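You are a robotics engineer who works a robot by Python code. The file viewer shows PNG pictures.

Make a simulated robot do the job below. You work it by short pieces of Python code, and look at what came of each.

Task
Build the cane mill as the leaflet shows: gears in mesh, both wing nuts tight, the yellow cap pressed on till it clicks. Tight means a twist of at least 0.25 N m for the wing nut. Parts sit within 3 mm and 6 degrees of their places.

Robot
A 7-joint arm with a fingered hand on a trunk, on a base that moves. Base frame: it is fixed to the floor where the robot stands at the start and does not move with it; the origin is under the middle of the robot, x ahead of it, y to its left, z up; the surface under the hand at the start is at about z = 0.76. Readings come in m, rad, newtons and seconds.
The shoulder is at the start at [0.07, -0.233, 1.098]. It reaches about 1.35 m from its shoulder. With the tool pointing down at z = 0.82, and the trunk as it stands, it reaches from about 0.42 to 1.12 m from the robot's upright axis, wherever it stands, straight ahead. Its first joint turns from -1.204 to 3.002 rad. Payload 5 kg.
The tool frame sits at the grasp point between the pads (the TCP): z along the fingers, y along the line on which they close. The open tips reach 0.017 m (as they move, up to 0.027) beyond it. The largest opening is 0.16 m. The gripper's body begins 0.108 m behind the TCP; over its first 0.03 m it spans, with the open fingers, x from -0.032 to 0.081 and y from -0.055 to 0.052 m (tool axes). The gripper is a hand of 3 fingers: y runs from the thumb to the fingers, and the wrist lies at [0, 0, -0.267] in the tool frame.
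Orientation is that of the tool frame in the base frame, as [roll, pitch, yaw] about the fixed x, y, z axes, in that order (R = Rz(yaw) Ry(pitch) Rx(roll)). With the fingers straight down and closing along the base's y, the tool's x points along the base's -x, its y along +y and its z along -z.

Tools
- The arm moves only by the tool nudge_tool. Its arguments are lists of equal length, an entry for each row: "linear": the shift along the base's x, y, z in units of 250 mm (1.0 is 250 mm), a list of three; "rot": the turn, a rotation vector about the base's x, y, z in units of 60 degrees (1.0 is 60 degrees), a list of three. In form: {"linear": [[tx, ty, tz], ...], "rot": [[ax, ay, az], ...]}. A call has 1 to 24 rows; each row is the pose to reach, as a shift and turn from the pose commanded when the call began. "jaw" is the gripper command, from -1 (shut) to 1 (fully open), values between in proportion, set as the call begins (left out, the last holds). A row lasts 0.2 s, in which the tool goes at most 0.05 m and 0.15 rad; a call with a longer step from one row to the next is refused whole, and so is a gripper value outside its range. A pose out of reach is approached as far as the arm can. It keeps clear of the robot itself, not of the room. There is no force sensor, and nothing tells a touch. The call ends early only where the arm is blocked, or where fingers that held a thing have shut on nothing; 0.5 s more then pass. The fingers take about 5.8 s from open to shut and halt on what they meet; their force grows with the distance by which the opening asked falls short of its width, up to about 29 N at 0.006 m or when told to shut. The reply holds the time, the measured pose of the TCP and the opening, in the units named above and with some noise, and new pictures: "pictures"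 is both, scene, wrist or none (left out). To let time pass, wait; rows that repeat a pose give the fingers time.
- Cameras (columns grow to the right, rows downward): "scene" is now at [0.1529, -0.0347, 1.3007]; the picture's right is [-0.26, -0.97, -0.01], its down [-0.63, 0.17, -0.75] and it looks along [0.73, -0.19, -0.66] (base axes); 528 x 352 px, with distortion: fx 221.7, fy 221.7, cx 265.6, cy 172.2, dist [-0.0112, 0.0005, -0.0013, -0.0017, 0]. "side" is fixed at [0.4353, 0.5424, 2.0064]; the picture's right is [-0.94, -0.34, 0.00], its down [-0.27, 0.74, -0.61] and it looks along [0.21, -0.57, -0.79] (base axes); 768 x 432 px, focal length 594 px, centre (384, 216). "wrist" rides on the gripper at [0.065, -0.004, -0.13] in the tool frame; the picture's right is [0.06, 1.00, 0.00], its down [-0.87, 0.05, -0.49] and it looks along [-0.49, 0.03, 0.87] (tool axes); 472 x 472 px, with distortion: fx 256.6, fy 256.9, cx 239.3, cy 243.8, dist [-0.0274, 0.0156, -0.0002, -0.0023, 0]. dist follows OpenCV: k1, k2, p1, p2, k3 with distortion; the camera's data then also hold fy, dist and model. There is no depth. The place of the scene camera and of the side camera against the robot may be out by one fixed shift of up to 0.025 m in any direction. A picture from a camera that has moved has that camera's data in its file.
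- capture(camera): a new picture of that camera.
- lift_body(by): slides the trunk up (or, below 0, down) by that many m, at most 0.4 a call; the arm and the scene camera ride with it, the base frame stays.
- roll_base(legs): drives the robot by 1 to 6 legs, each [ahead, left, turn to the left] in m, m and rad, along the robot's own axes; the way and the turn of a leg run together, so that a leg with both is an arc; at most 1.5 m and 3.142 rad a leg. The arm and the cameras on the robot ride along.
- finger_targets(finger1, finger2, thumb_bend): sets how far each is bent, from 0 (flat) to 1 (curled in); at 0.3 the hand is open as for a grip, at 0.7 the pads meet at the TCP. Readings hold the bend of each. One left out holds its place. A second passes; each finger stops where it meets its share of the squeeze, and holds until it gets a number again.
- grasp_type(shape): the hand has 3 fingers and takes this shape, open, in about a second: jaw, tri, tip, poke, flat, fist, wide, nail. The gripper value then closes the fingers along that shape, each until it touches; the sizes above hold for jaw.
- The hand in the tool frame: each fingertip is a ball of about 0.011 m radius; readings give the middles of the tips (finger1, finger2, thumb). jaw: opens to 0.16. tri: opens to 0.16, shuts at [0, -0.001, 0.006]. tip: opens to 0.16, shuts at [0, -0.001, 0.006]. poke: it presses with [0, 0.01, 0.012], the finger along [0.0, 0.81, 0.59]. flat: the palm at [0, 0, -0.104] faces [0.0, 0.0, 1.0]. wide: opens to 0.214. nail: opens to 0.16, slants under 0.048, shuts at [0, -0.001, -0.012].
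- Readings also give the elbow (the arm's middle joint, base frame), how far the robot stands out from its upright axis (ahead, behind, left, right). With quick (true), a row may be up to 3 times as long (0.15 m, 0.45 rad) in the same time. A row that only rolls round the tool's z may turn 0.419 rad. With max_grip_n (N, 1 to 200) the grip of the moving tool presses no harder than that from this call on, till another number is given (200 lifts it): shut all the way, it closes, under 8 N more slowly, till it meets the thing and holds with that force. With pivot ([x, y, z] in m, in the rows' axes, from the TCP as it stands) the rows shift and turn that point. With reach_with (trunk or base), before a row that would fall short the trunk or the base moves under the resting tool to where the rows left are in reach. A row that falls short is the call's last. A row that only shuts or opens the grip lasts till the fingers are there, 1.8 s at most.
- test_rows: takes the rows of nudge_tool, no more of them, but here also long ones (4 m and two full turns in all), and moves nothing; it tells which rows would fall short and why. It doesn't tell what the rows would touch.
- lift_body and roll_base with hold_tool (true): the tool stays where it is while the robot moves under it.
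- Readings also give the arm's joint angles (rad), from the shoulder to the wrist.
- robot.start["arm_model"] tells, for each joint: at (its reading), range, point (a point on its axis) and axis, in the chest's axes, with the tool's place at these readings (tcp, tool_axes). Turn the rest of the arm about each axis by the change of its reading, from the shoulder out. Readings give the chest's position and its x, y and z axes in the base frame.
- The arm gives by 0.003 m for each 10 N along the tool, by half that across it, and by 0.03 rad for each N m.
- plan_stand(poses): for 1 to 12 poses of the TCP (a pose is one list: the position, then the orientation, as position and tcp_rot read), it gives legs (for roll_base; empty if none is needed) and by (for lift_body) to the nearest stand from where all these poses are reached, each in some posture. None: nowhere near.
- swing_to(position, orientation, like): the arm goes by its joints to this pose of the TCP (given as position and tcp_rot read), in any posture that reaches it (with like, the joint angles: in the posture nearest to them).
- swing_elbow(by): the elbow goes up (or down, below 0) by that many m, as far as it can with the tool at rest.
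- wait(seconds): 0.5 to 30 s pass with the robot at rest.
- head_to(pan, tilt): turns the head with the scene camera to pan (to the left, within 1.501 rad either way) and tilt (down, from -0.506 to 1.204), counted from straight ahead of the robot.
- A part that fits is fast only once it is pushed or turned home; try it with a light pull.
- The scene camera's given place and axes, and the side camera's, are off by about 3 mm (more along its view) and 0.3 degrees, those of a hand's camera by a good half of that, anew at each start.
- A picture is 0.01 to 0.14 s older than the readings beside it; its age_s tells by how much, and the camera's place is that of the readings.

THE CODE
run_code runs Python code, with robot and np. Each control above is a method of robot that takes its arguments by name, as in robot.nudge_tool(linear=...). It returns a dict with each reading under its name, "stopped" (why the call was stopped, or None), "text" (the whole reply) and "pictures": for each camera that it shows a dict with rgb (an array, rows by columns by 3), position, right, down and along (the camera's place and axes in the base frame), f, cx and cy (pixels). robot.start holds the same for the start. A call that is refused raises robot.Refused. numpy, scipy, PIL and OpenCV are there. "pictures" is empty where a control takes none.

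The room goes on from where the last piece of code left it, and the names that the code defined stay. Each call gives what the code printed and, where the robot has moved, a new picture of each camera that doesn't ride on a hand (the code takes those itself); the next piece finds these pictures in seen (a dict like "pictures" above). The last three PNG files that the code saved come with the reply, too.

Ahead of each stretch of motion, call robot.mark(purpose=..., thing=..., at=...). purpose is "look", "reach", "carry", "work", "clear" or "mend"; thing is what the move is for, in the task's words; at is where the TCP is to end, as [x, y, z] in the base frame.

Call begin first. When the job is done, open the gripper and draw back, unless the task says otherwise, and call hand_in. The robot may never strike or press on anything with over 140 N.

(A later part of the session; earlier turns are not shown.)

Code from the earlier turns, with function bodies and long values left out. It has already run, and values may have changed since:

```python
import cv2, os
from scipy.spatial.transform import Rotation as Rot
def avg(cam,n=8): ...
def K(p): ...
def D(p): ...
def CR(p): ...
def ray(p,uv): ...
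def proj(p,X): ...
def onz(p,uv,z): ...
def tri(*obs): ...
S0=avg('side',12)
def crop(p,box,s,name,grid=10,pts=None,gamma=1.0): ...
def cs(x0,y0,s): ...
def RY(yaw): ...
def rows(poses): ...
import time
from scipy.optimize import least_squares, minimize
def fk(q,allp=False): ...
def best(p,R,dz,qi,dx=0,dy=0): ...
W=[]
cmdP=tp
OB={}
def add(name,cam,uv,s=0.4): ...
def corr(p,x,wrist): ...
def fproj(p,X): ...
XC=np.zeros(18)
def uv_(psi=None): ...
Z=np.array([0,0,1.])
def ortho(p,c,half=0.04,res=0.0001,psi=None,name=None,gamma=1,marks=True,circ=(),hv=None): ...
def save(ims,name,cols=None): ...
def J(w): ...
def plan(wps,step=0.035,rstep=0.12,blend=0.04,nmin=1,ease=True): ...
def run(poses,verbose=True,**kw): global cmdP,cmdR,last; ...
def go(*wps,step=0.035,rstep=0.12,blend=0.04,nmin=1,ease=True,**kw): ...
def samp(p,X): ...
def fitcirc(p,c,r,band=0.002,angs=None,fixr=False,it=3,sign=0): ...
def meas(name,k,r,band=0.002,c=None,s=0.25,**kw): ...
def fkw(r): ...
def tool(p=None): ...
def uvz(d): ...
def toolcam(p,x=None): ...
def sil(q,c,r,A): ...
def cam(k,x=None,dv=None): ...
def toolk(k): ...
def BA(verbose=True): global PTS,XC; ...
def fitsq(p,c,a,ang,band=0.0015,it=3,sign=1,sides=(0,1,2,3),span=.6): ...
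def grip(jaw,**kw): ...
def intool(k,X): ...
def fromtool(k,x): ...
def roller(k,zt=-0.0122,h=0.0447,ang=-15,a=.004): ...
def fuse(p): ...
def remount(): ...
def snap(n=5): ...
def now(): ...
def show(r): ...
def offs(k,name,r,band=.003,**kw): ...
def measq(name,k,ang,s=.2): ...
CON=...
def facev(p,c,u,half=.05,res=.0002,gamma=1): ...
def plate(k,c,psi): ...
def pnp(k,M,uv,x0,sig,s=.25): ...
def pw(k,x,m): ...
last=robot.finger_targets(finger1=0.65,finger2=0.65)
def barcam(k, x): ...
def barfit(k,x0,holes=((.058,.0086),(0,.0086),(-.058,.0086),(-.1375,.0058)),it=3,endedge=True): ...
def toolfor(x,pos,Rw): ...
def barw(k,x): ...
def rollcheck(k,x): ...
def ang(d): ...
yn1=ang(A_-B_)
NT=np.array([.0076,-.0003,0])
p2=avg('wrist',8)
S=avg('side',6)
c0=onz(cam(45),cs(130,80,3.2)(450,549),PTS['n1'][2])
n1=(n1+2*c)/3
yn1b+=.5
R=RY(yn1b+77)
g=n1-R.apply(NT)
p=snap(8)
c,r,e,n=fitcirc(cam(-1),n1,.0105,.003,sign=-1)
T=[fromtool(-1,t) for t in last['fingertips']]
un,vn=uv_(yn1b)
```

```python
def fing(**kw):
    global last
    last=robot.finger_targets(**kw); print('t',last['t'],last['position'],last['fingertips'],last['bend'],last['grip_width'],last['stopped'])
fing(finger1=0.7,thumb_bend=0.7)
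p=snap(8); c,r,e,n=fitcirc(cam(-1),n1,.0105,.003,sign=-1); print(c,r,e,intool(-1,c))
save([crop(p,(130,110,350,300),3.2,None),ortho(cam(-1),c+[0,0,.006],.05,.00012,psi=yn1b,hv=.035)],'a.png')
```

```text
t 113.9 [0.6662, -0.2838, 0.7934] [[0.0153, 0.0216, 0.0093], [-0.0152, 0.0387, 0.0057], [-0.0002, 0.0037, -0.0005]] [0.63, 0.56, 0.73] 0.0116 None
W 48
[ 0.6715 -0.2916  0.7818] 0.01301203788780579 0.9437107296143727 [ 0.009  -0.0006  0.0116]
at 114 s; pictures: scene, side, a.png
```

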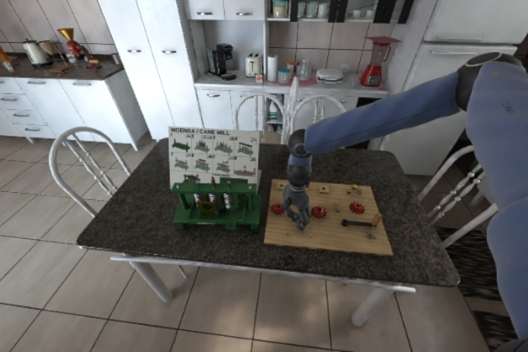

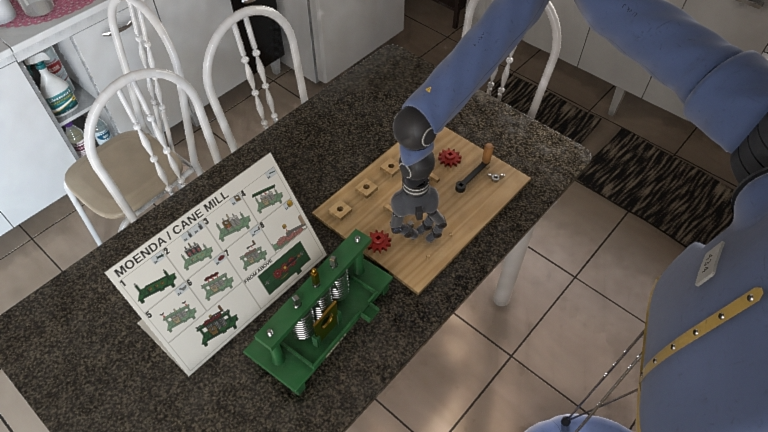

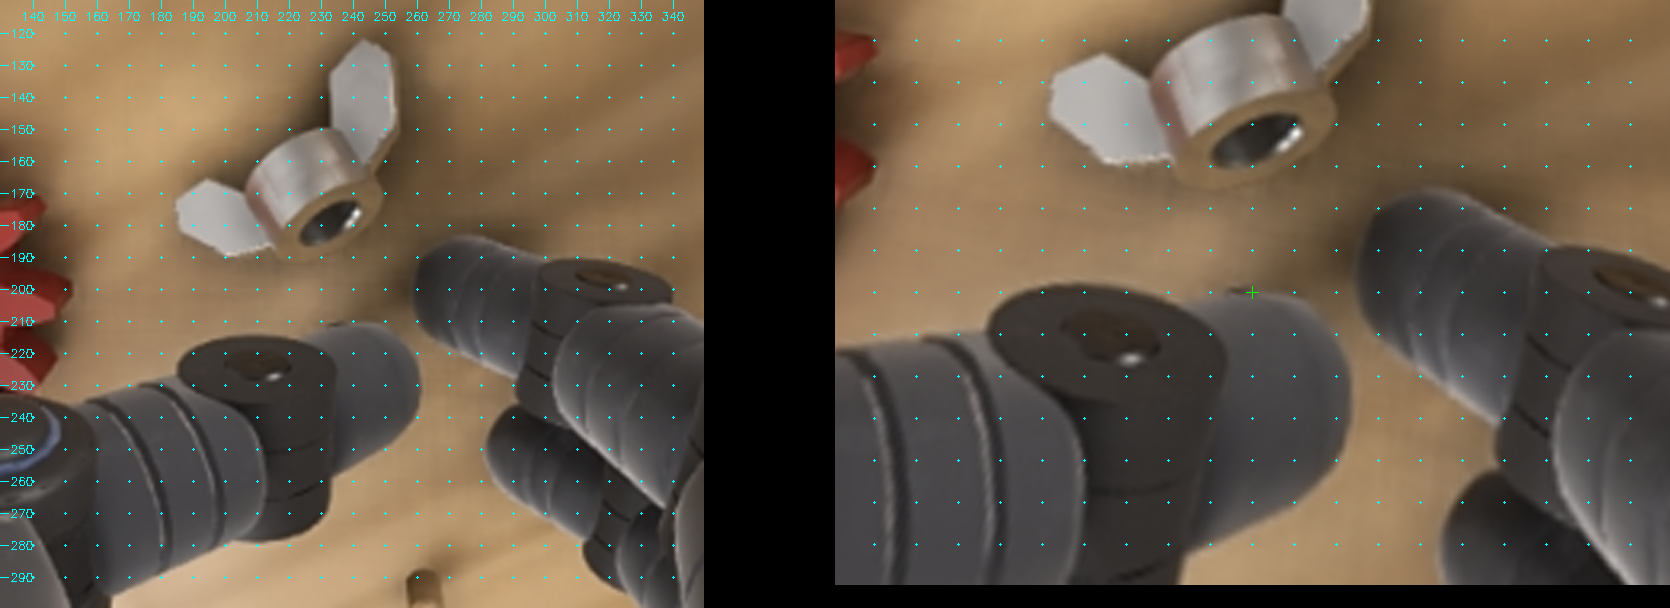

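```python
q=cam(48); a=cs(130,110,3.2)
wl=onz(q,a(176,212),.7695+.0046); wr=onz(q,a(390,57),.7695+.0046); print(wl,wr,np.linalg.norm(wl-wr),ang(wr-wl))
wm=(wl+wr)/2; sdir=np.cross(wr-wl,Z); sdir/=np.linalg.norm(sdir); print(wm,ang(sdir))
R=RY(ang(sdir)+90); th=wm-0.022*sdir; th[2]=.7695+.05
t=th-R.apply([0,-.0925,.005])
robot.mark(purpose='mend',thing='first wing nut',at=t.tolist())
go((cmdP+[0,0,.03],None),step=.015)
fing(finger1=.3,finger2=.3,thumb_bend=.3)
p=snap(8)
save([crop(W[k],(170,105,290,215),7,None) for k in (48,49)],'a.png')
```

```text
[ 0.706  -0.287   0.7741] [ 0.69   -0.3305  0.7741] 0.046387570467334036 -110.12750750300731
[ 0.698  -0.3088  0.7741] 159.8724924969927
t 115.1 tool [ 0.6649 -0.2841  0.8248] err uvz mm [ 0.7 -0.7  2.1] yaw -57.83 rot err uvz [-0.15 -0.13 -0.13] w 0.0117 stop None
   q [1.712, 0.794, -2.147, 1.962, -1.1, -0.086, -1.014] tips [[0.0153, 0.0101, 0.0077], [-0.0152, 0.0387, 0.0057], [-0.0006, -0.0114, 0.0053]]
t 116.4 [0.6652, -0.2848, 0.8245] [[0.0147, 0.0681, 0.0121], [-0.015, 0.0751, 0.0091], [0.0002, -0.0701, 0.009]] [0.41, 0.37, 0.53] 0.1238 None
W 49
at 116 s; pictures: scene, side, a.png
```

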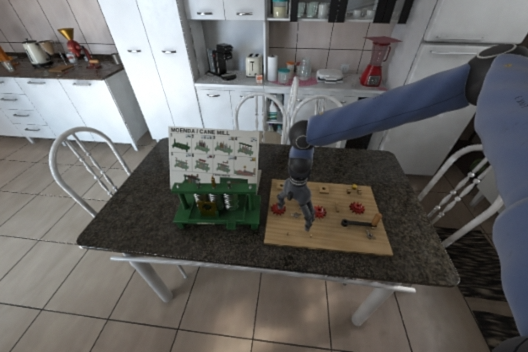

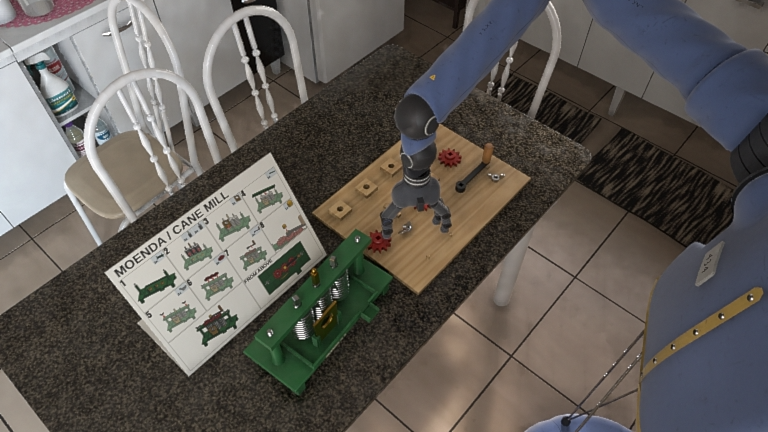

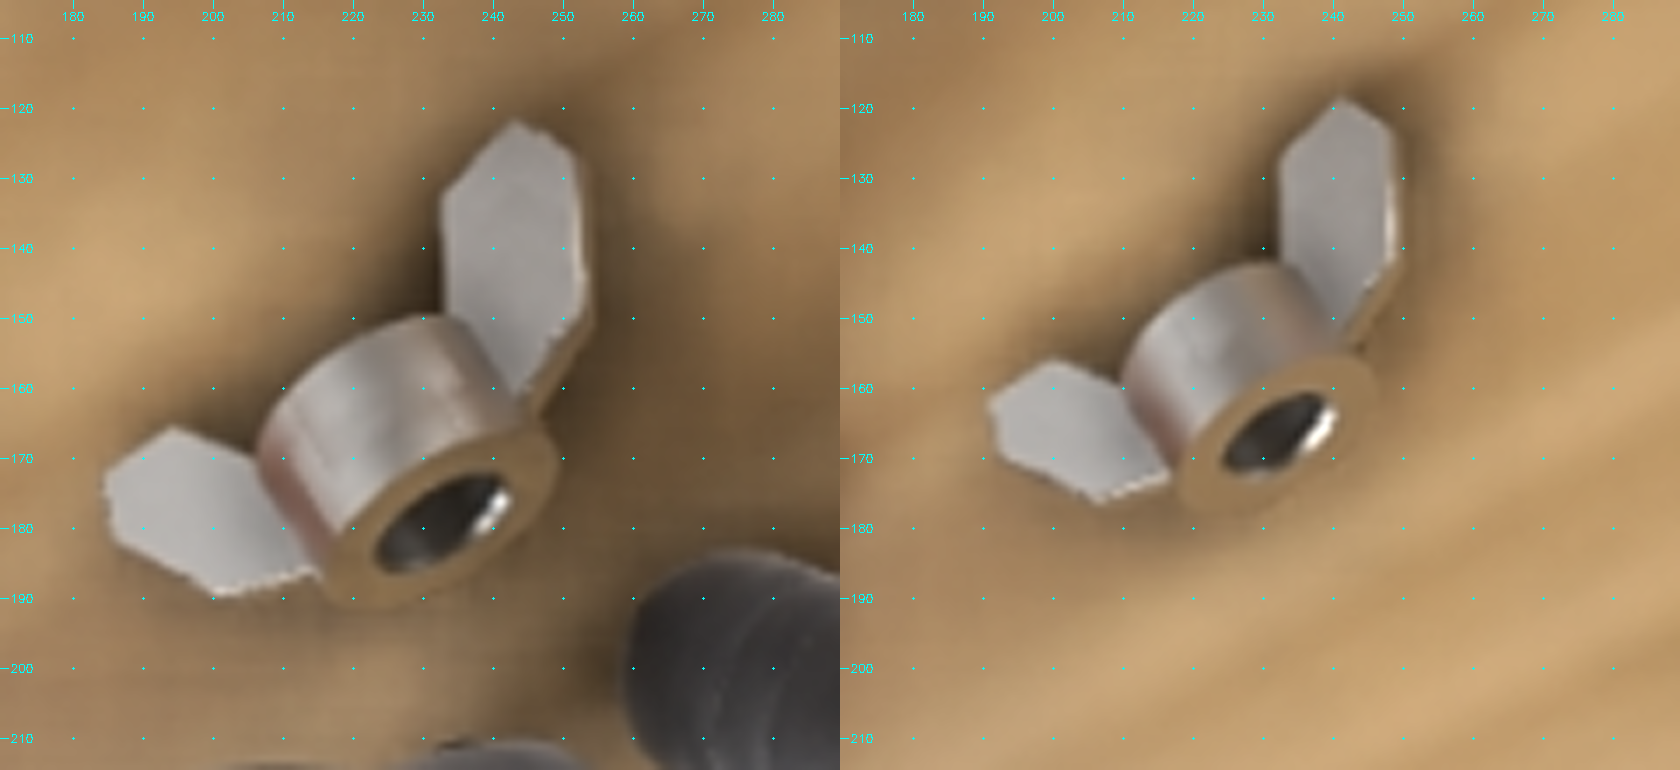

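```python
a=cs(170,105,7)
WG=np.array([(14,11),(22,11),(24,6),(17,-5)])/1e3
o48=[(174,428),(103,480),(110,533),(224,596),(441,203),(515,119),(570,150),(587,290),(444,524)]
o49=[(x-840,y) for x,y in [(1054,360),(988,402),(995,449),(1098,501),(1279,162),(1341,97),(1390,124),(1397,256),(1279,433)]]
def nutpts(x):
    s=np.array([np.cos(x[3]),np.sin(x[3]),0]); w=np.cross(Z,s); A_=np.cos(x[4])*s+np.sin(x[4])*Z; N_=-np.sin(x[4])*s+np.cos(x[4])*Z
    Rr=Rot.from_rotvec(A_*x[5]); w=Rr.apply(w); N_=Rr.apply(N_); G=WG+x[6:].reshape(4,2)
    return np.array([x[:3]+sg*u*w-z*A_+.002*N_ for sg in (-1,1) for u,z in G]+[x[:3]+.012*A_]),s,A_,N_
f=lambda x:np.r_[np.concatenate([(fproj(cam(k),nutpts(x)[0])-[a(*q) for q in o]).ravel() for k,o in ((48,o48),(49,o49))])/.5,x[6:]/.001,((x[:3]-.0105*nutpts(x)[3])[2]-.7697)/.0005]
s=least_squares(f,np.r_[wm+.006*sdir+[0,0,.004],np.radians([160,38,0]),np.zeros(8)],x_scale=.001); xn=s.x
print(xn[:3],np.degrees(xn[3:6]),(WG+xn[6:].reshape(4,2))*1e3,np.abs(s.fun).mean())
_,sdir,A_,N_=nutpts(xn); PA=xn[:3]-.0105*N_; PC=xn[:3]+.0105*N_; print(PA,PC)
```

```text
[ 0.6912 -0.306   0.7764] [168.0744  46.7642  -6.0747] [[14.2502 10.8561]
 [22.3572 12.0855]
 [24.1553  6.5387]
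 [18.2202 -5.6144]] 1.0486341329126843
[ 0.684  -0.3034  0.7693] [ 0.6984 -0.3087  0.7836]
at 116 s; pictures: none, as the robot has not moved
```

```python
ims=[]
for k,o in ((48,o48),(49,o49)):
    f=lambda x:np.r_[(fproj(cam(k),nutpts(x)[0])-[a(*q) for q in o]).ravel()/.5,x[6:]/.001,((x[:3]-.0105*nutpts(x)[3])[2]-.7697)/.0005]
    s=least_squares(f,np.r_[wm+.006*sdir+[0,0,.004],np.radians([160,38,0]),np.zeros(8)],x_scale=.001); xn=s.x
    print(xn[:3],np.degrees(xn[3:6]),((WG+xn[6:].reshape(4,2))*1e3).ravel(),np.abs(s.fun).mean(),nutpts(xn)[0][:,2])
    im=crop(W[k],(170,105,290,215),7,None)
    for u,v in fproj(cam(k),nutpts(xn)[0]): cv2.circle(im,(int((u-170+.5)*7),int((v-105+.5)*7)),3,(255,0,255),-1)
    ims.append(im)
save(ims,'a.png')
S=avg('side',8); crop(S,(385,205,430,245),20,'b.png',pts=fproj(cam('S'),nutpts(xn)[0]));
```

```text
[ 0.6917 -0.3066  0.7772] [167.8824  44.7088  -5.7471] [14.0331 10.255  22.09   11.3962 23.8574  6.194  18.3751 -5.2383] 0.5924058108167684 [0.7724 0.7721 0.7759 0.7836 0.7704 0.769  0.7725 0.7809 0.7856]
[ 0.6912 -0.3058  0.7771] [166.9963  45.2102  -5.0387] [14.2702 10.3956 22.2708 11.5423 24.1659  6.0013 17.7827 -6.2263] 0.40785818178351857 [0.772  0.7717 0.7757 0.784  0.7702 0.7689 0.7727 0.7818 0.7856]
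at 116 s; pictures: a.png, b.png
```

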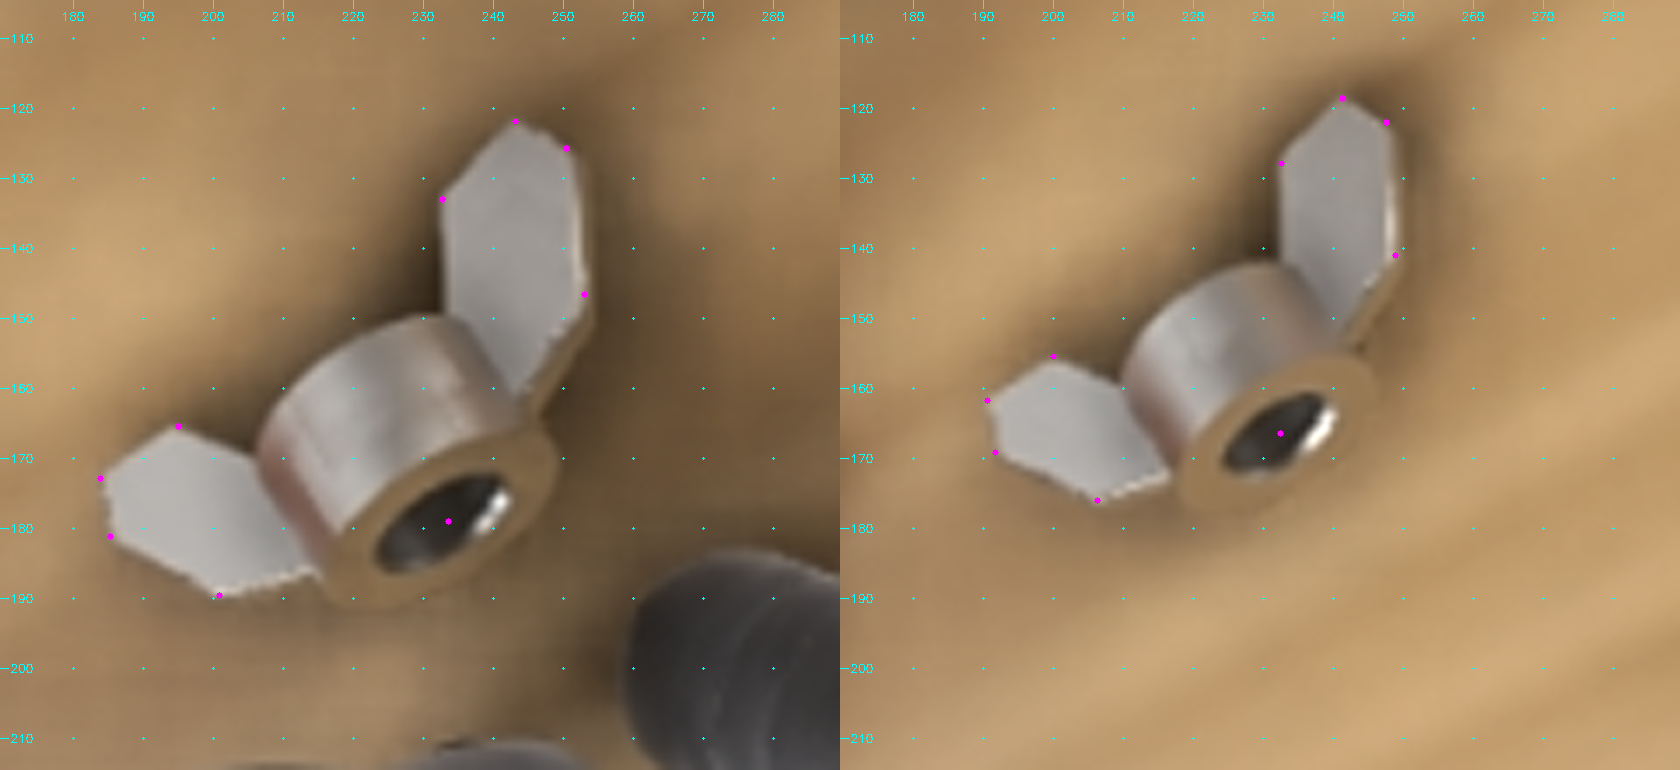

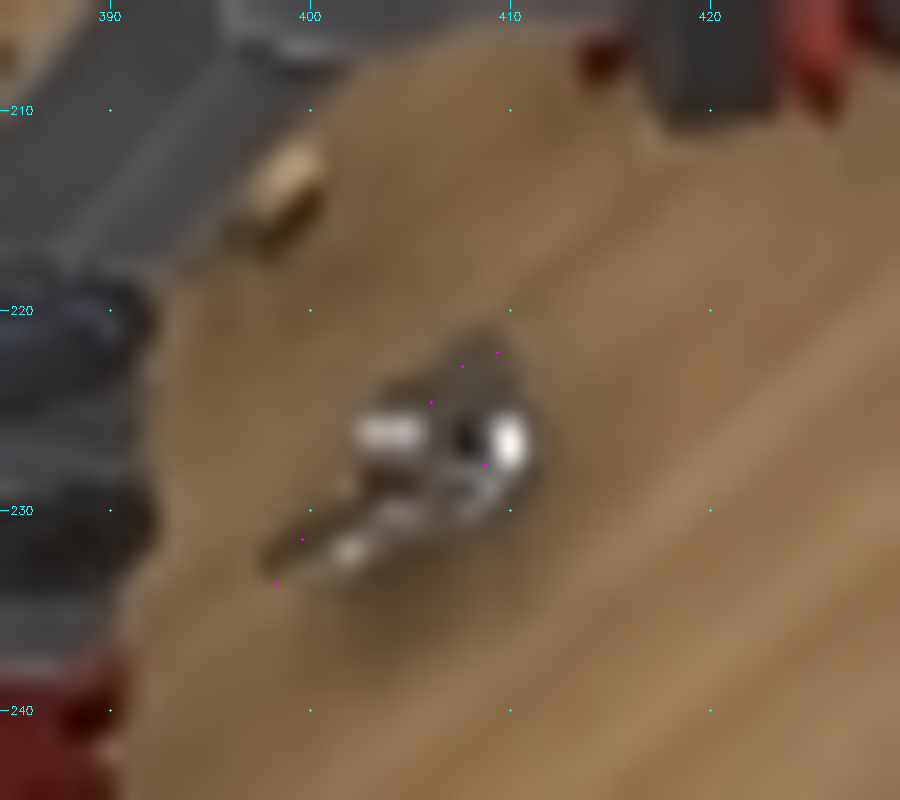

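```python
XS=[]
for k,o in ((48,o48),(49,o49)):
    f=lambda x:np.r_[(fproj(cam(k),nutpts(x)[0])-[a(*q) for q in o]).ravel()/.5,x[6:]/.001,(nutpts(x)[0][[1,5],2]-.7727)/.0005]
    s=least_squares(f,np.r_[wm+.006*sdir+[0,0,.004],np.radians([160,38,0]),np.zeros(8)],x_scale=.001); xn=s.x; XS.append(xn)
    print(xn[:3],np.degrees(xn[3:6]),((WG+xn[6:].reshape(4,2))*1e3).ravel(),np.abs(s.fun).mean())
xn=np.mean(XS,0); _,sdir,A_,N_=nutpts(xn); PA=xn[:3]-.0105*N_; PC=xn[:3]+.0105*N_; print(PA,PC)
R=RY(ang(sdir)+90); TH=np.array([0,-.0925,.0048])
th=PC-0.018*sdir; th[2]=.7697+.0150
t=th-R.apply(TH)
robot.mark(purpose='mend',thing='first wing nut',at=t.tolist())
go((t+[0,0,.03],R),(t,R),step=.02,blend=.01)
p=snap(8); print(fromtool(-1,last['fingertips'][2])-th)
crop(p,(20,130,220,300),6,'a.png',pts=fproj(cam(-1),nutpts(xn)[0]));
```

```text
[ 0.6921 -0.3068  0.7779] [165.3808  40.6519  -1.7589] [13.9234  9.3719 21.8889 10.4219 23.7258  5.5662 18.4345 -5.1895] 0.7311492658999182
[ 0.6915 -0.306   0.7788] [164.9441  43.5136  -1.7161] [14.1453  9.8653 22.0543 10.9506 23.9782  5.6273 17.7248 -6.1649] 0.5467797108112028
[ 0.6851 -0.3043  0.7706] [ 0.6985 -0.3085  0.7861]
t 118.9 tool [ 0.6259 -0.2907  0.7882] err uvz mm [ 1.4 -0.2 -1.3] yaw -105.00 rot err uvz [-0.1   0.1  -0.16] w 0.1681 stop None
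   q [1.616, 0.846, -2.101, 2.012, -1.105, -0.182, -0.194] tips [[0.0151, 0.0902, 0.0056], [-0.0146, 0.0913, 0.0066], [0.0004, -0.0925, 0.0047]]
W 50
[-0.0008 -0.0019 -0.0013]
at 119 s; pictures: scene, side, a.png
```

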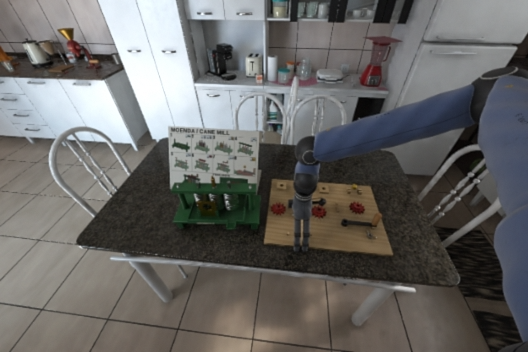

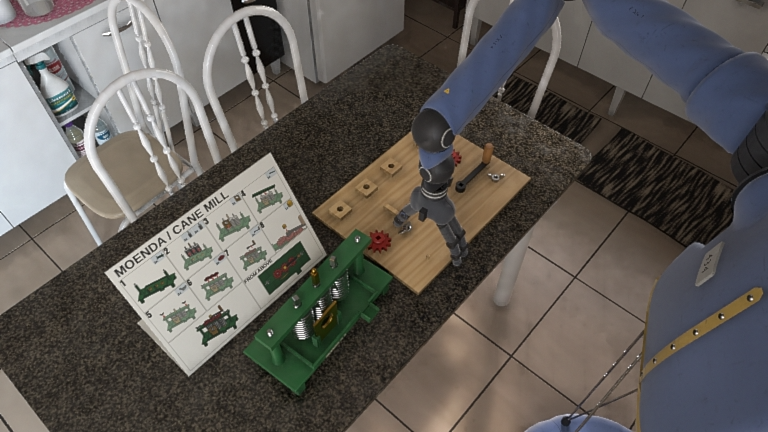

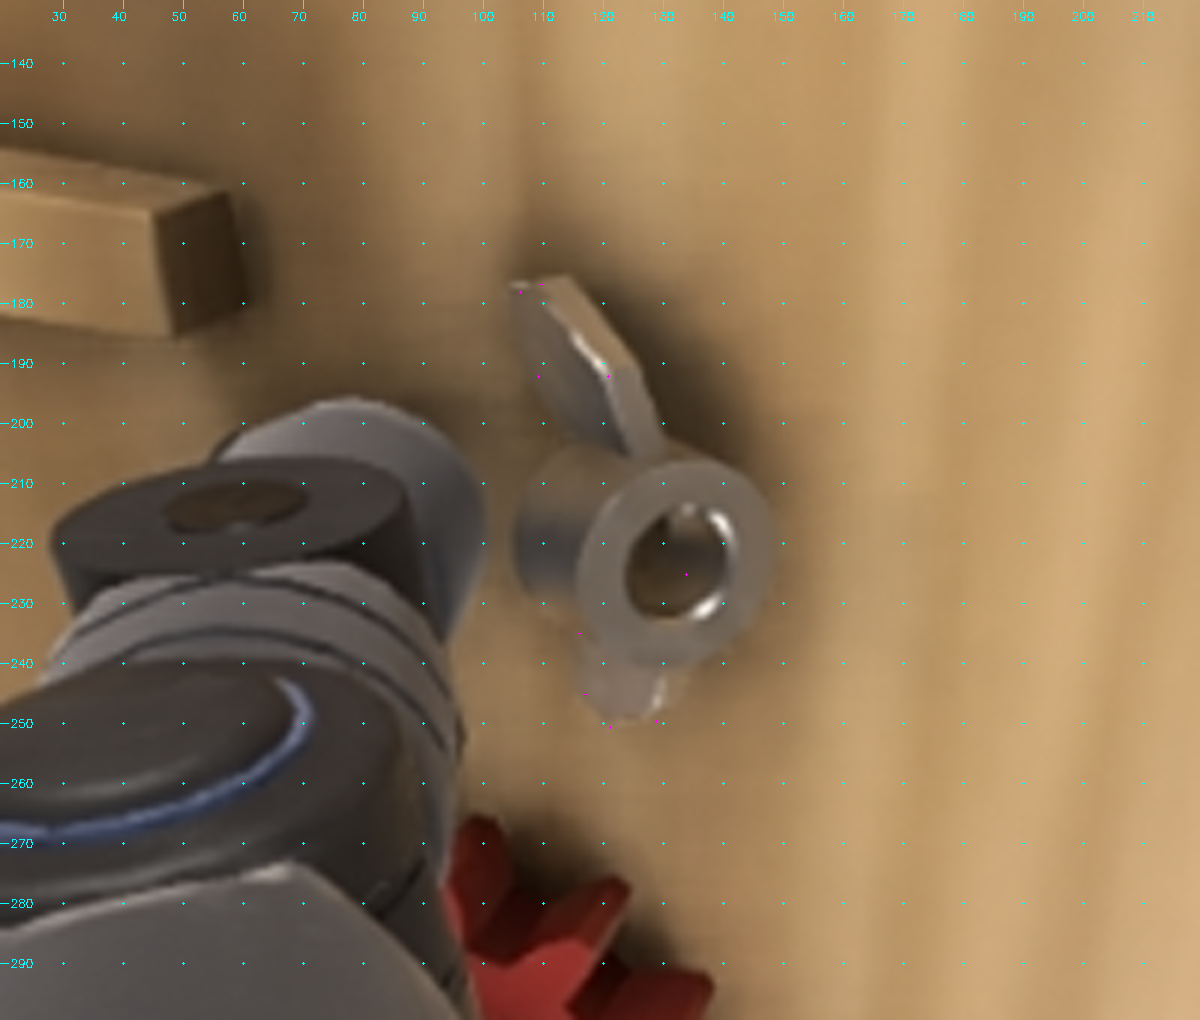

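```python
bcn,e=tri((cam(48),a(444,524)),(cam(49),a(439,433)),(cam(50),cs(20,130,6)(676,562))); print(bcn,nutpts(xn)[0][-1],e)
O=PA+(bcn-nutpts(xn)[0][-1]); O[2]=.7700
def tp_(s,h): return (O+s*1e-3*sdir+h*1e-3*Z-R.apply(TH),R)
run([tp_(*q) for q in [(-29,15),(-26,15),(-23,16.5),(-19.4,18),(-15.5,19),(-12,19.5),(-9.3,22.3)]])
p=snap(8); d=fromtool(-1,last['fingertips'][2])-O; print(d@sdir,d@np.cross(Z,sdir),d[2])
crop(p,(20,130,220,300),6,'a.png');
```

```text
[ 0.6835 -0.3047  0.7864] [ 0.6832 -0.3041  0.7864] [array([-0.0001, -0.0001, -0.    ]), array([ 0.0003, -0.0007, -0.0002]), array([-0.0002,  0.0008,  0.0002])]
t 120.7 tool [ 0.6043 -0.2823  0.7972] err uvz mm [-1.  -1.   0.1] yaw -104.96 rot err uvz [ 0.07  0.19 -0.12] w 0.1684 stop None
   q [1.632, 0.852, -2.11, 2.07, -1.11, -0.199, -0.148] tips [[0.0151, 0.0902, 0.0056], [-0.0146, 0.0913, 0.0066], [0.0004, -0.0925, 0.0047]]
W 51
-0.008285707672844459 -0.00044425717810464284 0.022645826387254986
at 121 s; pictures: scene, side, a.png
```

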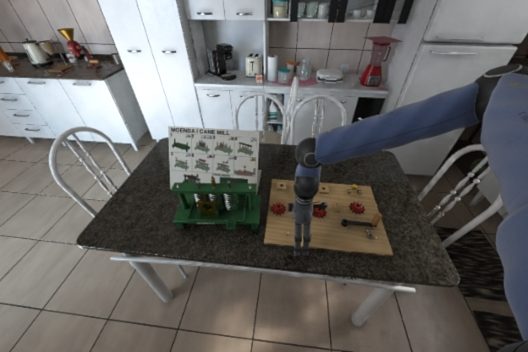

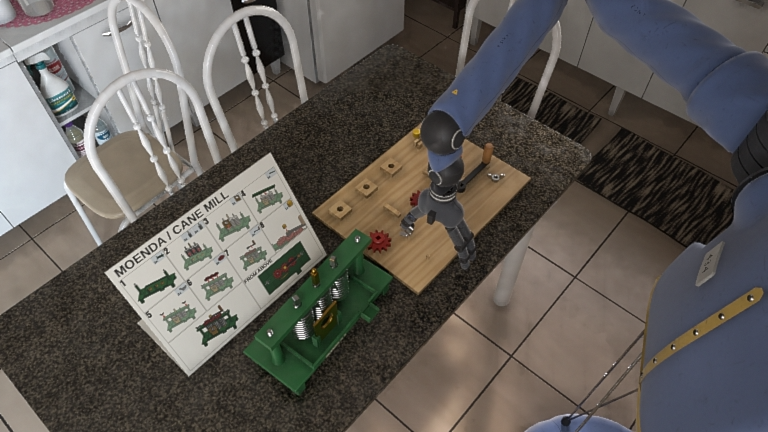

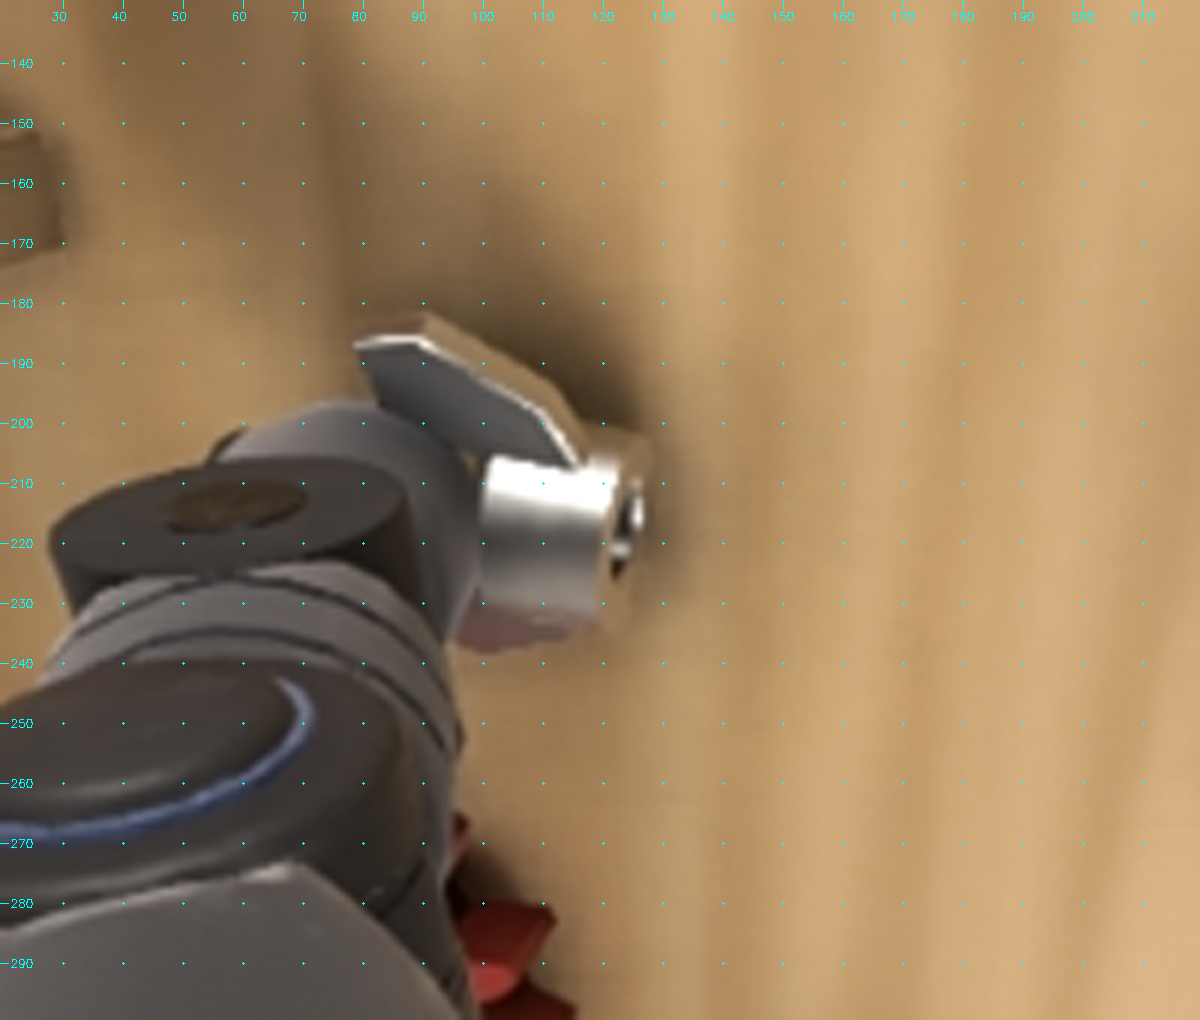

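```python
run([tp_(*q) for q in [(-6.3,24.6),(-3,26.7),(0.7,28.4),(4.5,29.6),(8.5,30.3),(12,30.6),(14,33),(14,42)]])
p=snap(8); d=fromtool(-1,last['fingertips'][2])-O; print(d@sdir,d@np.cross(Z,sdir),d[2])
crop(p,(20,130,220,300),6,'a.png');
```

```text
t 122.8 tool [ 0.5834 -0.2788  0.8162] err uvz mm [ 0.9  1.2 -0.6] yaw -104.98 rot err uvz [-0.02  0.2  -0.14] w 0.1683 stop None
   q [1.648, 0.867, -2.098, 2.135, -1.141, -0.206, -0.099] tips [[0.0151, 0.0902, 0.0056], [-0.0146, 0.0913, 0.0066], [0.0004, -0.0925, 0.0047]]
W 52
0.012802264679277208 0.0015454414667225168 0.0414221945008133
at 123 s; pictures: scene, side, a.png
```

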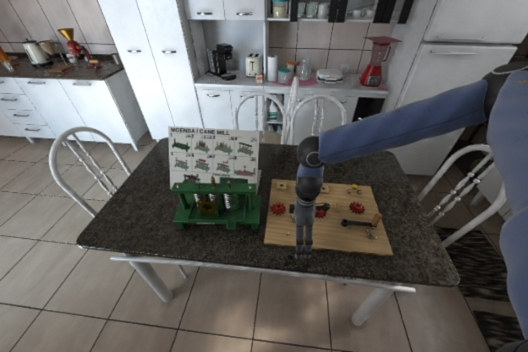

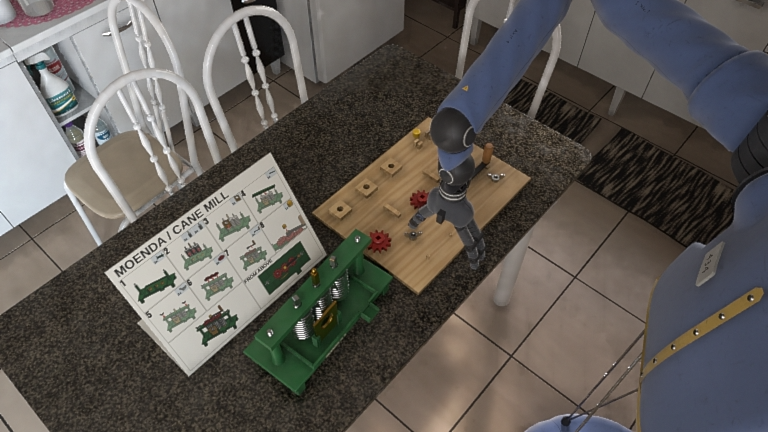

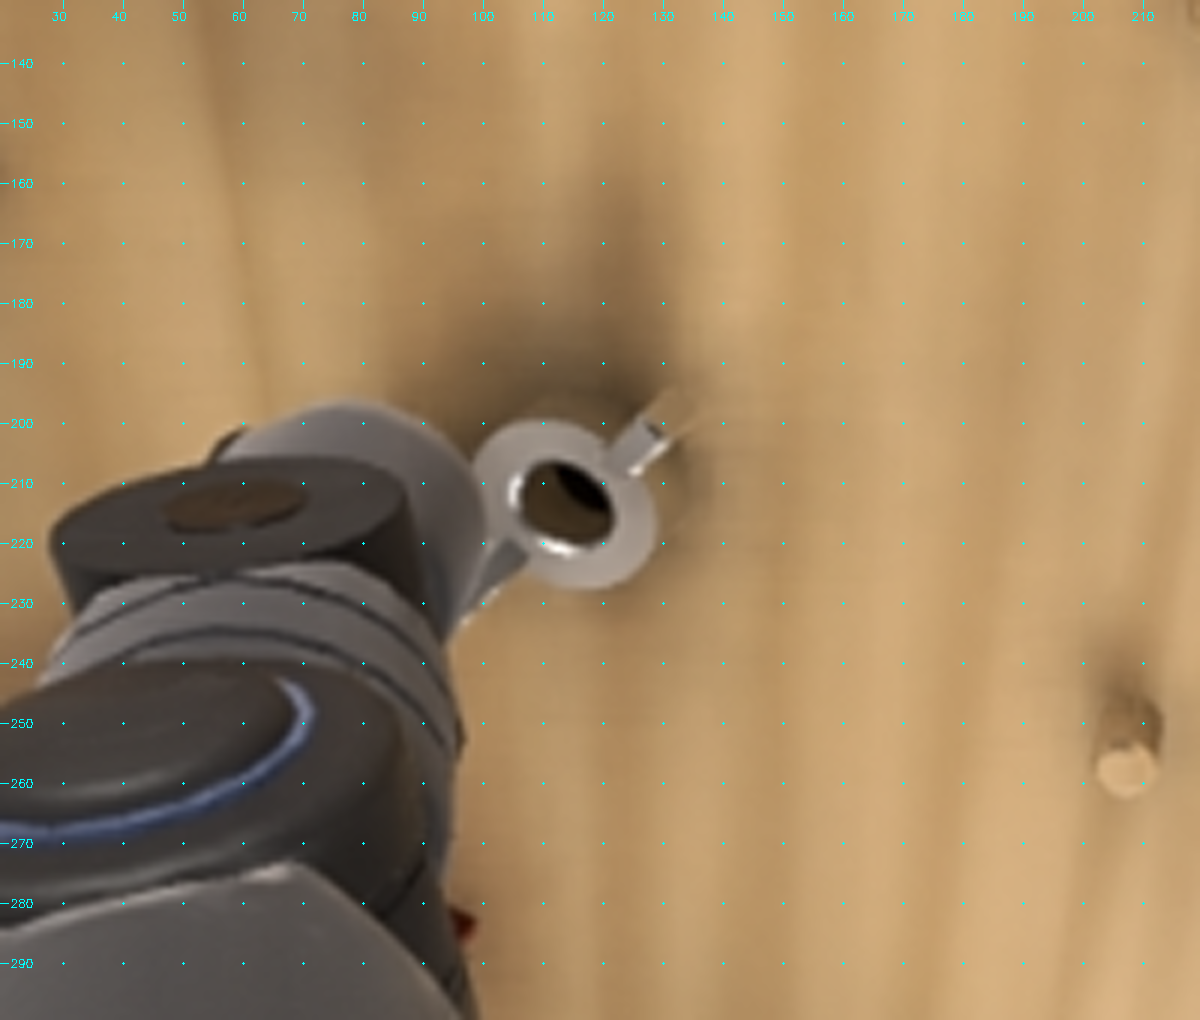

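```python
a=cs(20,130,6); q=cam(-1)
n1,r,e,n=fitcirc(q,onz(q,a(565,503),.7818),.0105,.002,sign=-1); print(n1,r,e)
yn=ang(onz(q,a(515,546),.7818)-onz(q,a(618,462),.7818)); print(yn)
R=RY(yn); g=n1.copy(); g[2]=.815
robot.mark(purpose='reach',thing='first wing nut',at=[n1[0],n1[1],.775])
ps=plan([(cmdP+[0,0,.012],None),(g+[0,0,.012],R),(g,R)],step=.02,rstep=.13,blend=.006); print(len(ps),robot.test_rows(**rows(ps[:24]))['text'])
last=robot.grasp_type(shape='nail'); print(last['fingertips'],last['grip_width'])
run(ps,jaw=J(0.033))
p=snap(8); c,r,e,n=fitcirc(cam(-1),n1,.0105,.003,sign=-1); print(c,r,e,intool(-1,c))
save([crop(p,(60,80,410,380),2.6,None),ortho(cam(-1),c+[0,0,.011],.04,.0001,psi=yn)],'a.png')
```

```text
[ 0.6688 -0.2907  0.7818] 0.010558367584160124 0.07117084865670889
24.540162334248034
21 every row is in reach
fingertips at the last pose, as now bent (base frame): [[0.72, -0.367, 0.809], [0.693, -0.38, 0.809], [0.631, -0.207, 0.81]]
[[0.0151, 0.0902, 0.0056], [-0.0146, 0.0913, 0.0066], [0.0004, -0.0925, 0.0047]] 0.16
t 128.3 tool [ 0.6691 -0.2895  0.8141] err uvz mm [-1.2 -0.  -0.9] yaw 24.54 rot err uvz [-0.26  0.21 -0.  ] w 0.0334 stop None
   q [1.724, 0.787, -2.189, 1.946, -1.058, -0.077, -2.466] tips [[0.0154, 0.0263, -0.0127], [-0.0145, 0.0278, -0.0115], [0.0001, -0.0291, -0.0129]]
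W 53
[ 0.6667 -0.2909  0.7818] 0.010271140214800968 0.1948789609577395 [-0.0027  0.0005  0.0323]
at 128 s; pictures: scene, side, a.png
```

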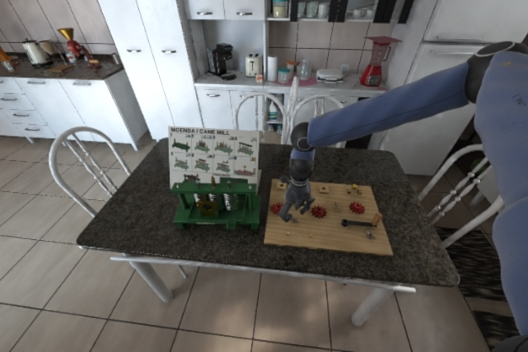

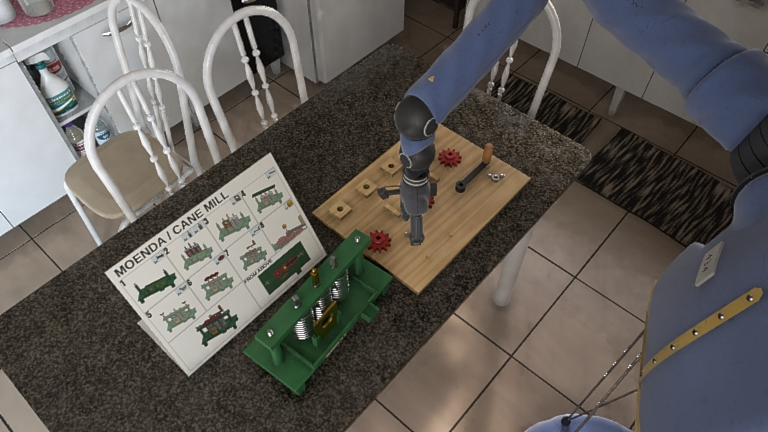

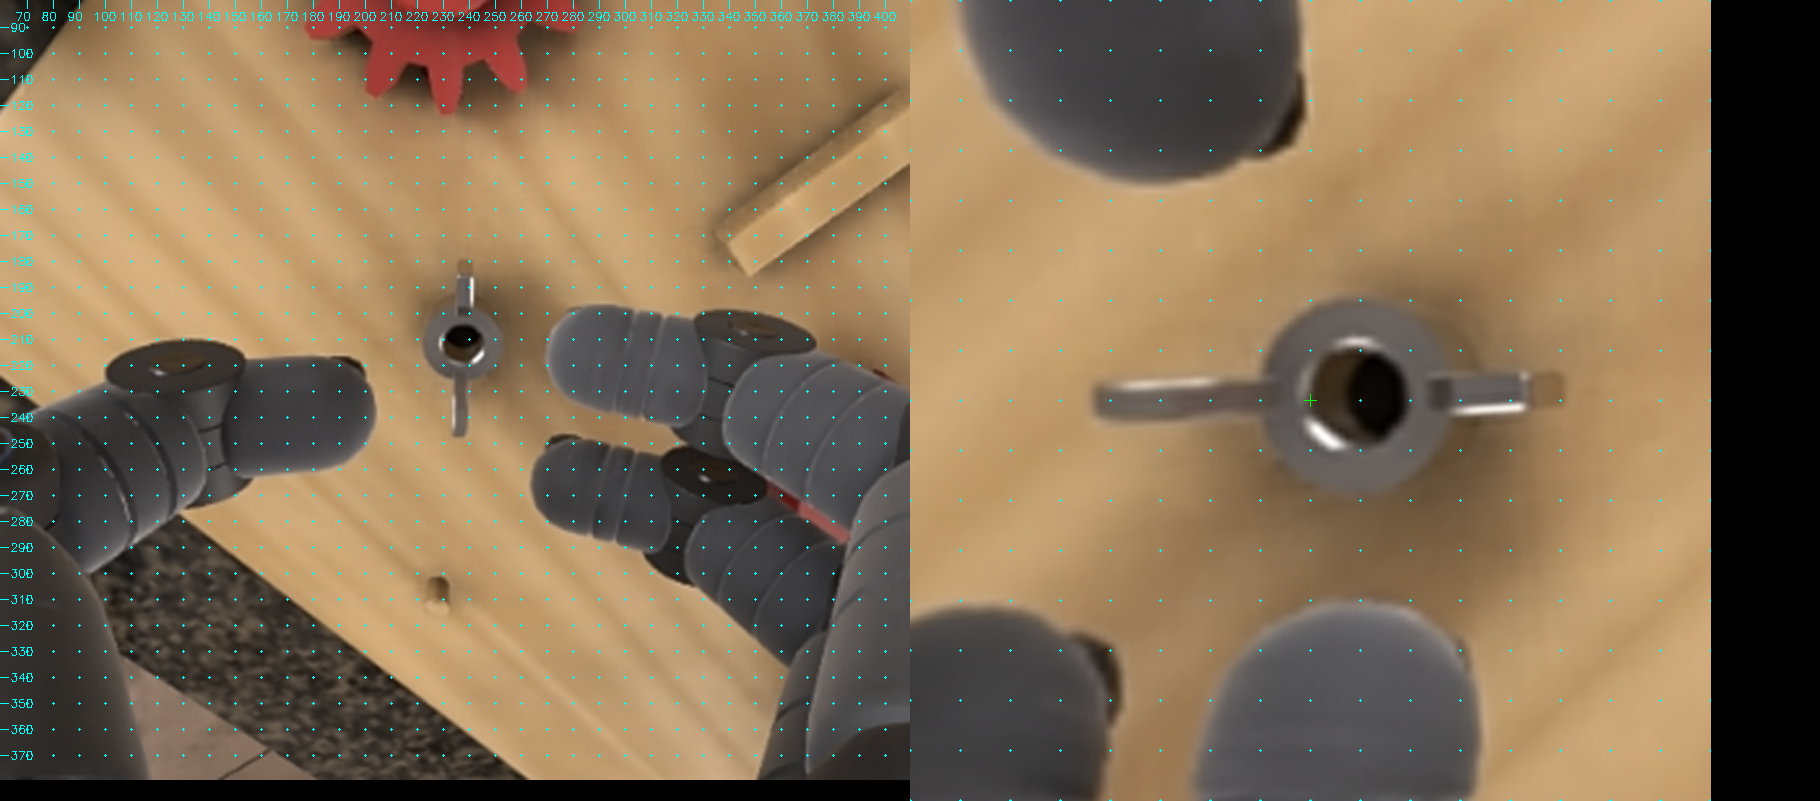

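```python
PTS['n1c']=n1.copy(); meas('n1c',52,.0105,.002,sign=-1); meas('n1c',53,.0105,.002,c=c,sign=0)
PTS['n1b']=np.array([.6704,-.2901,.7818]); meas('n1b',46,.0105,.002,sign=0); meas('n1b',47,.0105,.002,sign=0)
measq('g2',45,-4.5)
pg=onz(cam(52),cs(20,130,6)(1125,770),.7855); print(pg)
ims=[]
for k in (45,46,49,50,52,53):
    cc=fproj(cam(k),pg)[0].astype(int); print('peg',k,cc-15)
    if 15<cc[0]<450 and 15<cc[1]<450: ims.append(crop(W[k],(cc[0]-15,cc[1]-15,cc[0]+15,cc[1]+15),10,None))
for k in (2,3,22,45,49,53):
    cc=fproj(cam(k),PTS['blkB']+[.002,.005,0])[0].astype(int); print('blk',k,cc-15)
    if 15<=cc[0]<450 and 0<cc[1]<450: ims.append(crop(W[k],(cc[0]-15,cc[1]-15,cc[0]+15,cc[1]+15),10,None))
save(ims,'a.png',6)
```

```text
n1c 52 [ 0.6688 -0.2907  0.7818] r 10.56 e 0.07 n 68
n1c 53 [ 0.6665 -0.2907  0.7818] r 10.48 e 0.07 n 70
n1b 46 [ 0.6701 -0.2901  0.7818] r 10.50 e 0.07 n 66
n1b 47 [ 0.6707 -0.2902  0.7818] r 10.52 e 0.07 n 69
g2 45 (array([ 0.6807, -0.4064,  0.793 ]), np.float64(0.005765348885205484), np.float64(-4.387345421411696), np.float64(0.011118710472792642))
[ 0.6134 -0.2452  0.7855]
peg 45 [283 299]
peg 46 [247 262]
peg 49 [245 261]
peg 50 [254 270]
peg 52 [192 242]
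peg 53 [131 231]
blk 2 [349  72]
blk 3 [411  31]
blk 22 [232  -4]
blk 45 [230 151]
blk 49 [201  60]
blk 53 [327 162]
at 128 s; pictures: a.png
```

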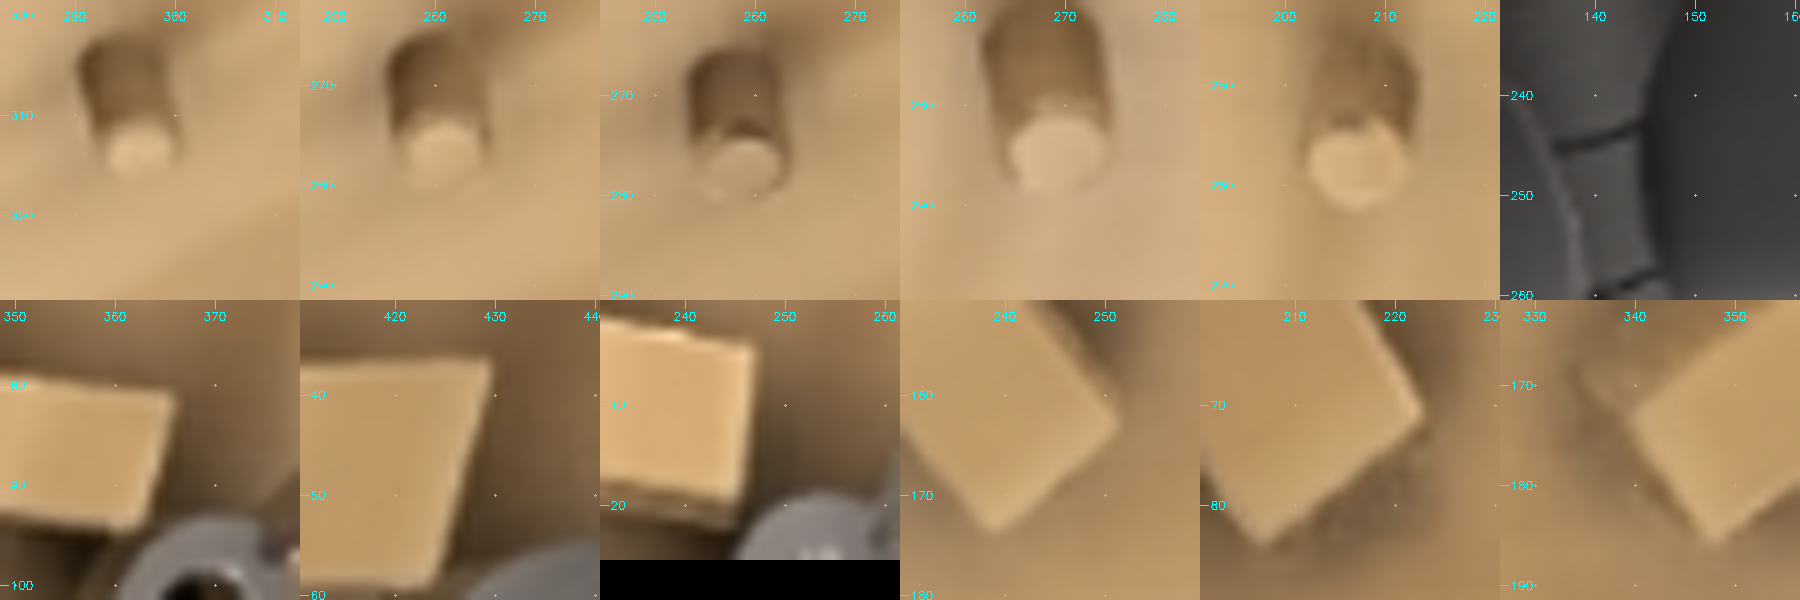

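```python
for k,o,uv in [(45,(283,299),(141,155)),(46,(247,262),(144,154)),(49,(245,261),(142,168)),(50,(254,270),(157,153)),(52,(192,242),(157,166))]: add('peg',k,cs(*o,10)(*uv),.3)
for k,o,u1,u2 in [(2,(349,72),(177,95),(137,232)),(3,(411,31),(193,58),(135,287)),(22,(232,0),(156,44),(141,200)),(45,(230,151),(222,125),(93,237)),(49,(201,60),(226,111),(62,247)),(53,(327,162),(212,248),(130,115))]:
    add('blkB',k,cs(*o,10)(*u1),.3); add('blkC',k,cs(*o,10)(*u2),.3)
CON+=[lambda P:np.diff([P[k][2] for k in ('n1','n1b','n1c','n2')])/1e-4]
old={k:v.copy() for k,v in PTS.items()}
t0=time.time(); BA(['n1b','n1c','n2','b2','sL','sR','blkB','blkC','peg','g1','g2','g3','bdFL','bdBL']); print(time.time()-t0)
for k in ('b2','sL','sR'): print(k,uvz(PTS[k]-old[k])*1e3)
print(intool(53,PTS['n1c']))
```

```text
cost 83.6671388521584 mount [ 0.0006  0.0004  0.0002 -0.0011  0.0042 -0.0003] sd [0.0004 0.0008 0.0013 0.001  0.001  0.0008]
{47: [-0.2, 0.2, 0.1, 0.0, 0.0, -0.0], 49: [0.6, -0.6, -0.2, -0.1, -0.1, 0.2], 50: [-0.1, 0.2, 0.1, 0.0, 0.0, 0.0], 52: [-0.5, 0.5, -0.2, 0.1, 0.1, 0.0], 53: [0.9, 0.3, -0.6, 0.1, -0.0, 0.1]}
bdFL [ 0.6042 -0.1429  0.7685] [0.0007 0.0007 0.0018] {'S': 0.4, 'C': 0.3, 1: 0.6, 2: 0.8}
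bdBL [ 0.9398 -0.2749  0.7686] [0.0006 0.0006 0.0018] {'S': 0.3, 'C': 0.8, 1: 0.4, 2: 0.5, 3: 0.3, 23: 0.3}
g3 [ 0.6565 -0.5783  0.793 ] [0.0004 0.0003 0.0015] {'S': 0.2, 'C': 0.4, 0: 0.2, 1: 0.1, 23: 0.0}
g2 [ 0.6814 -0.407   0.793 ] [0.0003 0.0003 0.0015] {'S': 0.3, 'C': 0.2, 1: 0.1, 9: 0.0, 45: 0.0}
g1 [ 0.7437 -0.2451  0.793 ] [0.0003 0.0003 0.0015] {'S': 0.2, 'C': 0.1, 1: 0.2, 2: 0.1, 3: 0.1, 22: 0.0}
n2 [ 0.519  -0.549   0.7813] [0.0005 0.0005 0.0015] {'S': 0.3, 'C': 0.4, 0: 0.1, 1: 0.2}
b2 [0.7869 0.0023 0.828 ] [0.0003 0.0003 0.0016] {'S': 0.2, 'C': 0.2, 1: 0.0, 2: 0.1, 5: 0.1, 6: 0.0, 7: 0.0, 8: 0.1}
sL [0.8254 0.1343 0.9459] [0.0004 0.0005 0.0016] {'S': 0.1, 'C': 0.3, 8: 0.3}
sR [ 0.7485 -0.1298  0.9458] [0.0003 0.0003 0.0016] {'S': 0.6, 'C': 0.7, 1: 0.2, 8: 0.2, 18: 0.1, 19: 0.0, 20: 0.1, 22: 0.3}
blkB [ 0.7179 -0.3447  0.7821] [0.0003 0.0003 0.0016] {2: 0.4, 3: 0.2, 22: 0.2, 45: 0.4, 49: 0.2, 53: 0.3}
n1c [ 0.668  -0.2904  0.7814] [0.0004 0.0003 0.0015] {52: 0.2, 53: 0.2}
n1b [ 0.6704 -0.2901  0.7814] [0.0004 0.0004 0.0015] {46: 0.0, 47: 0.1}
peg [ 0.6133 -0.2432  0.7825] [0.0004 0.0004 0.0016] {45: 0.2, 46: 0.2, 49: 0.3, 50: 0.1, 52: 0.1}
blkC [ 0.7221 -0.3337  0.7823] [0.0003 0.0003 0.0016] {2: 0.7, 3: 0.3, 22: 0.1, 45: 0.2, 49: 0.3, 53: 0.8}
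6.4015069007873535
b2 [ 0.259  -0.1572  0.0228]
sL [ 0.2705 -0.1519 -0.1788]
sR [ 0.2416 -0.1591 -0.1796]
[-0.0023  0.0004  0.0322]
at 128 s; pictures: none, as the robot has not moved
```

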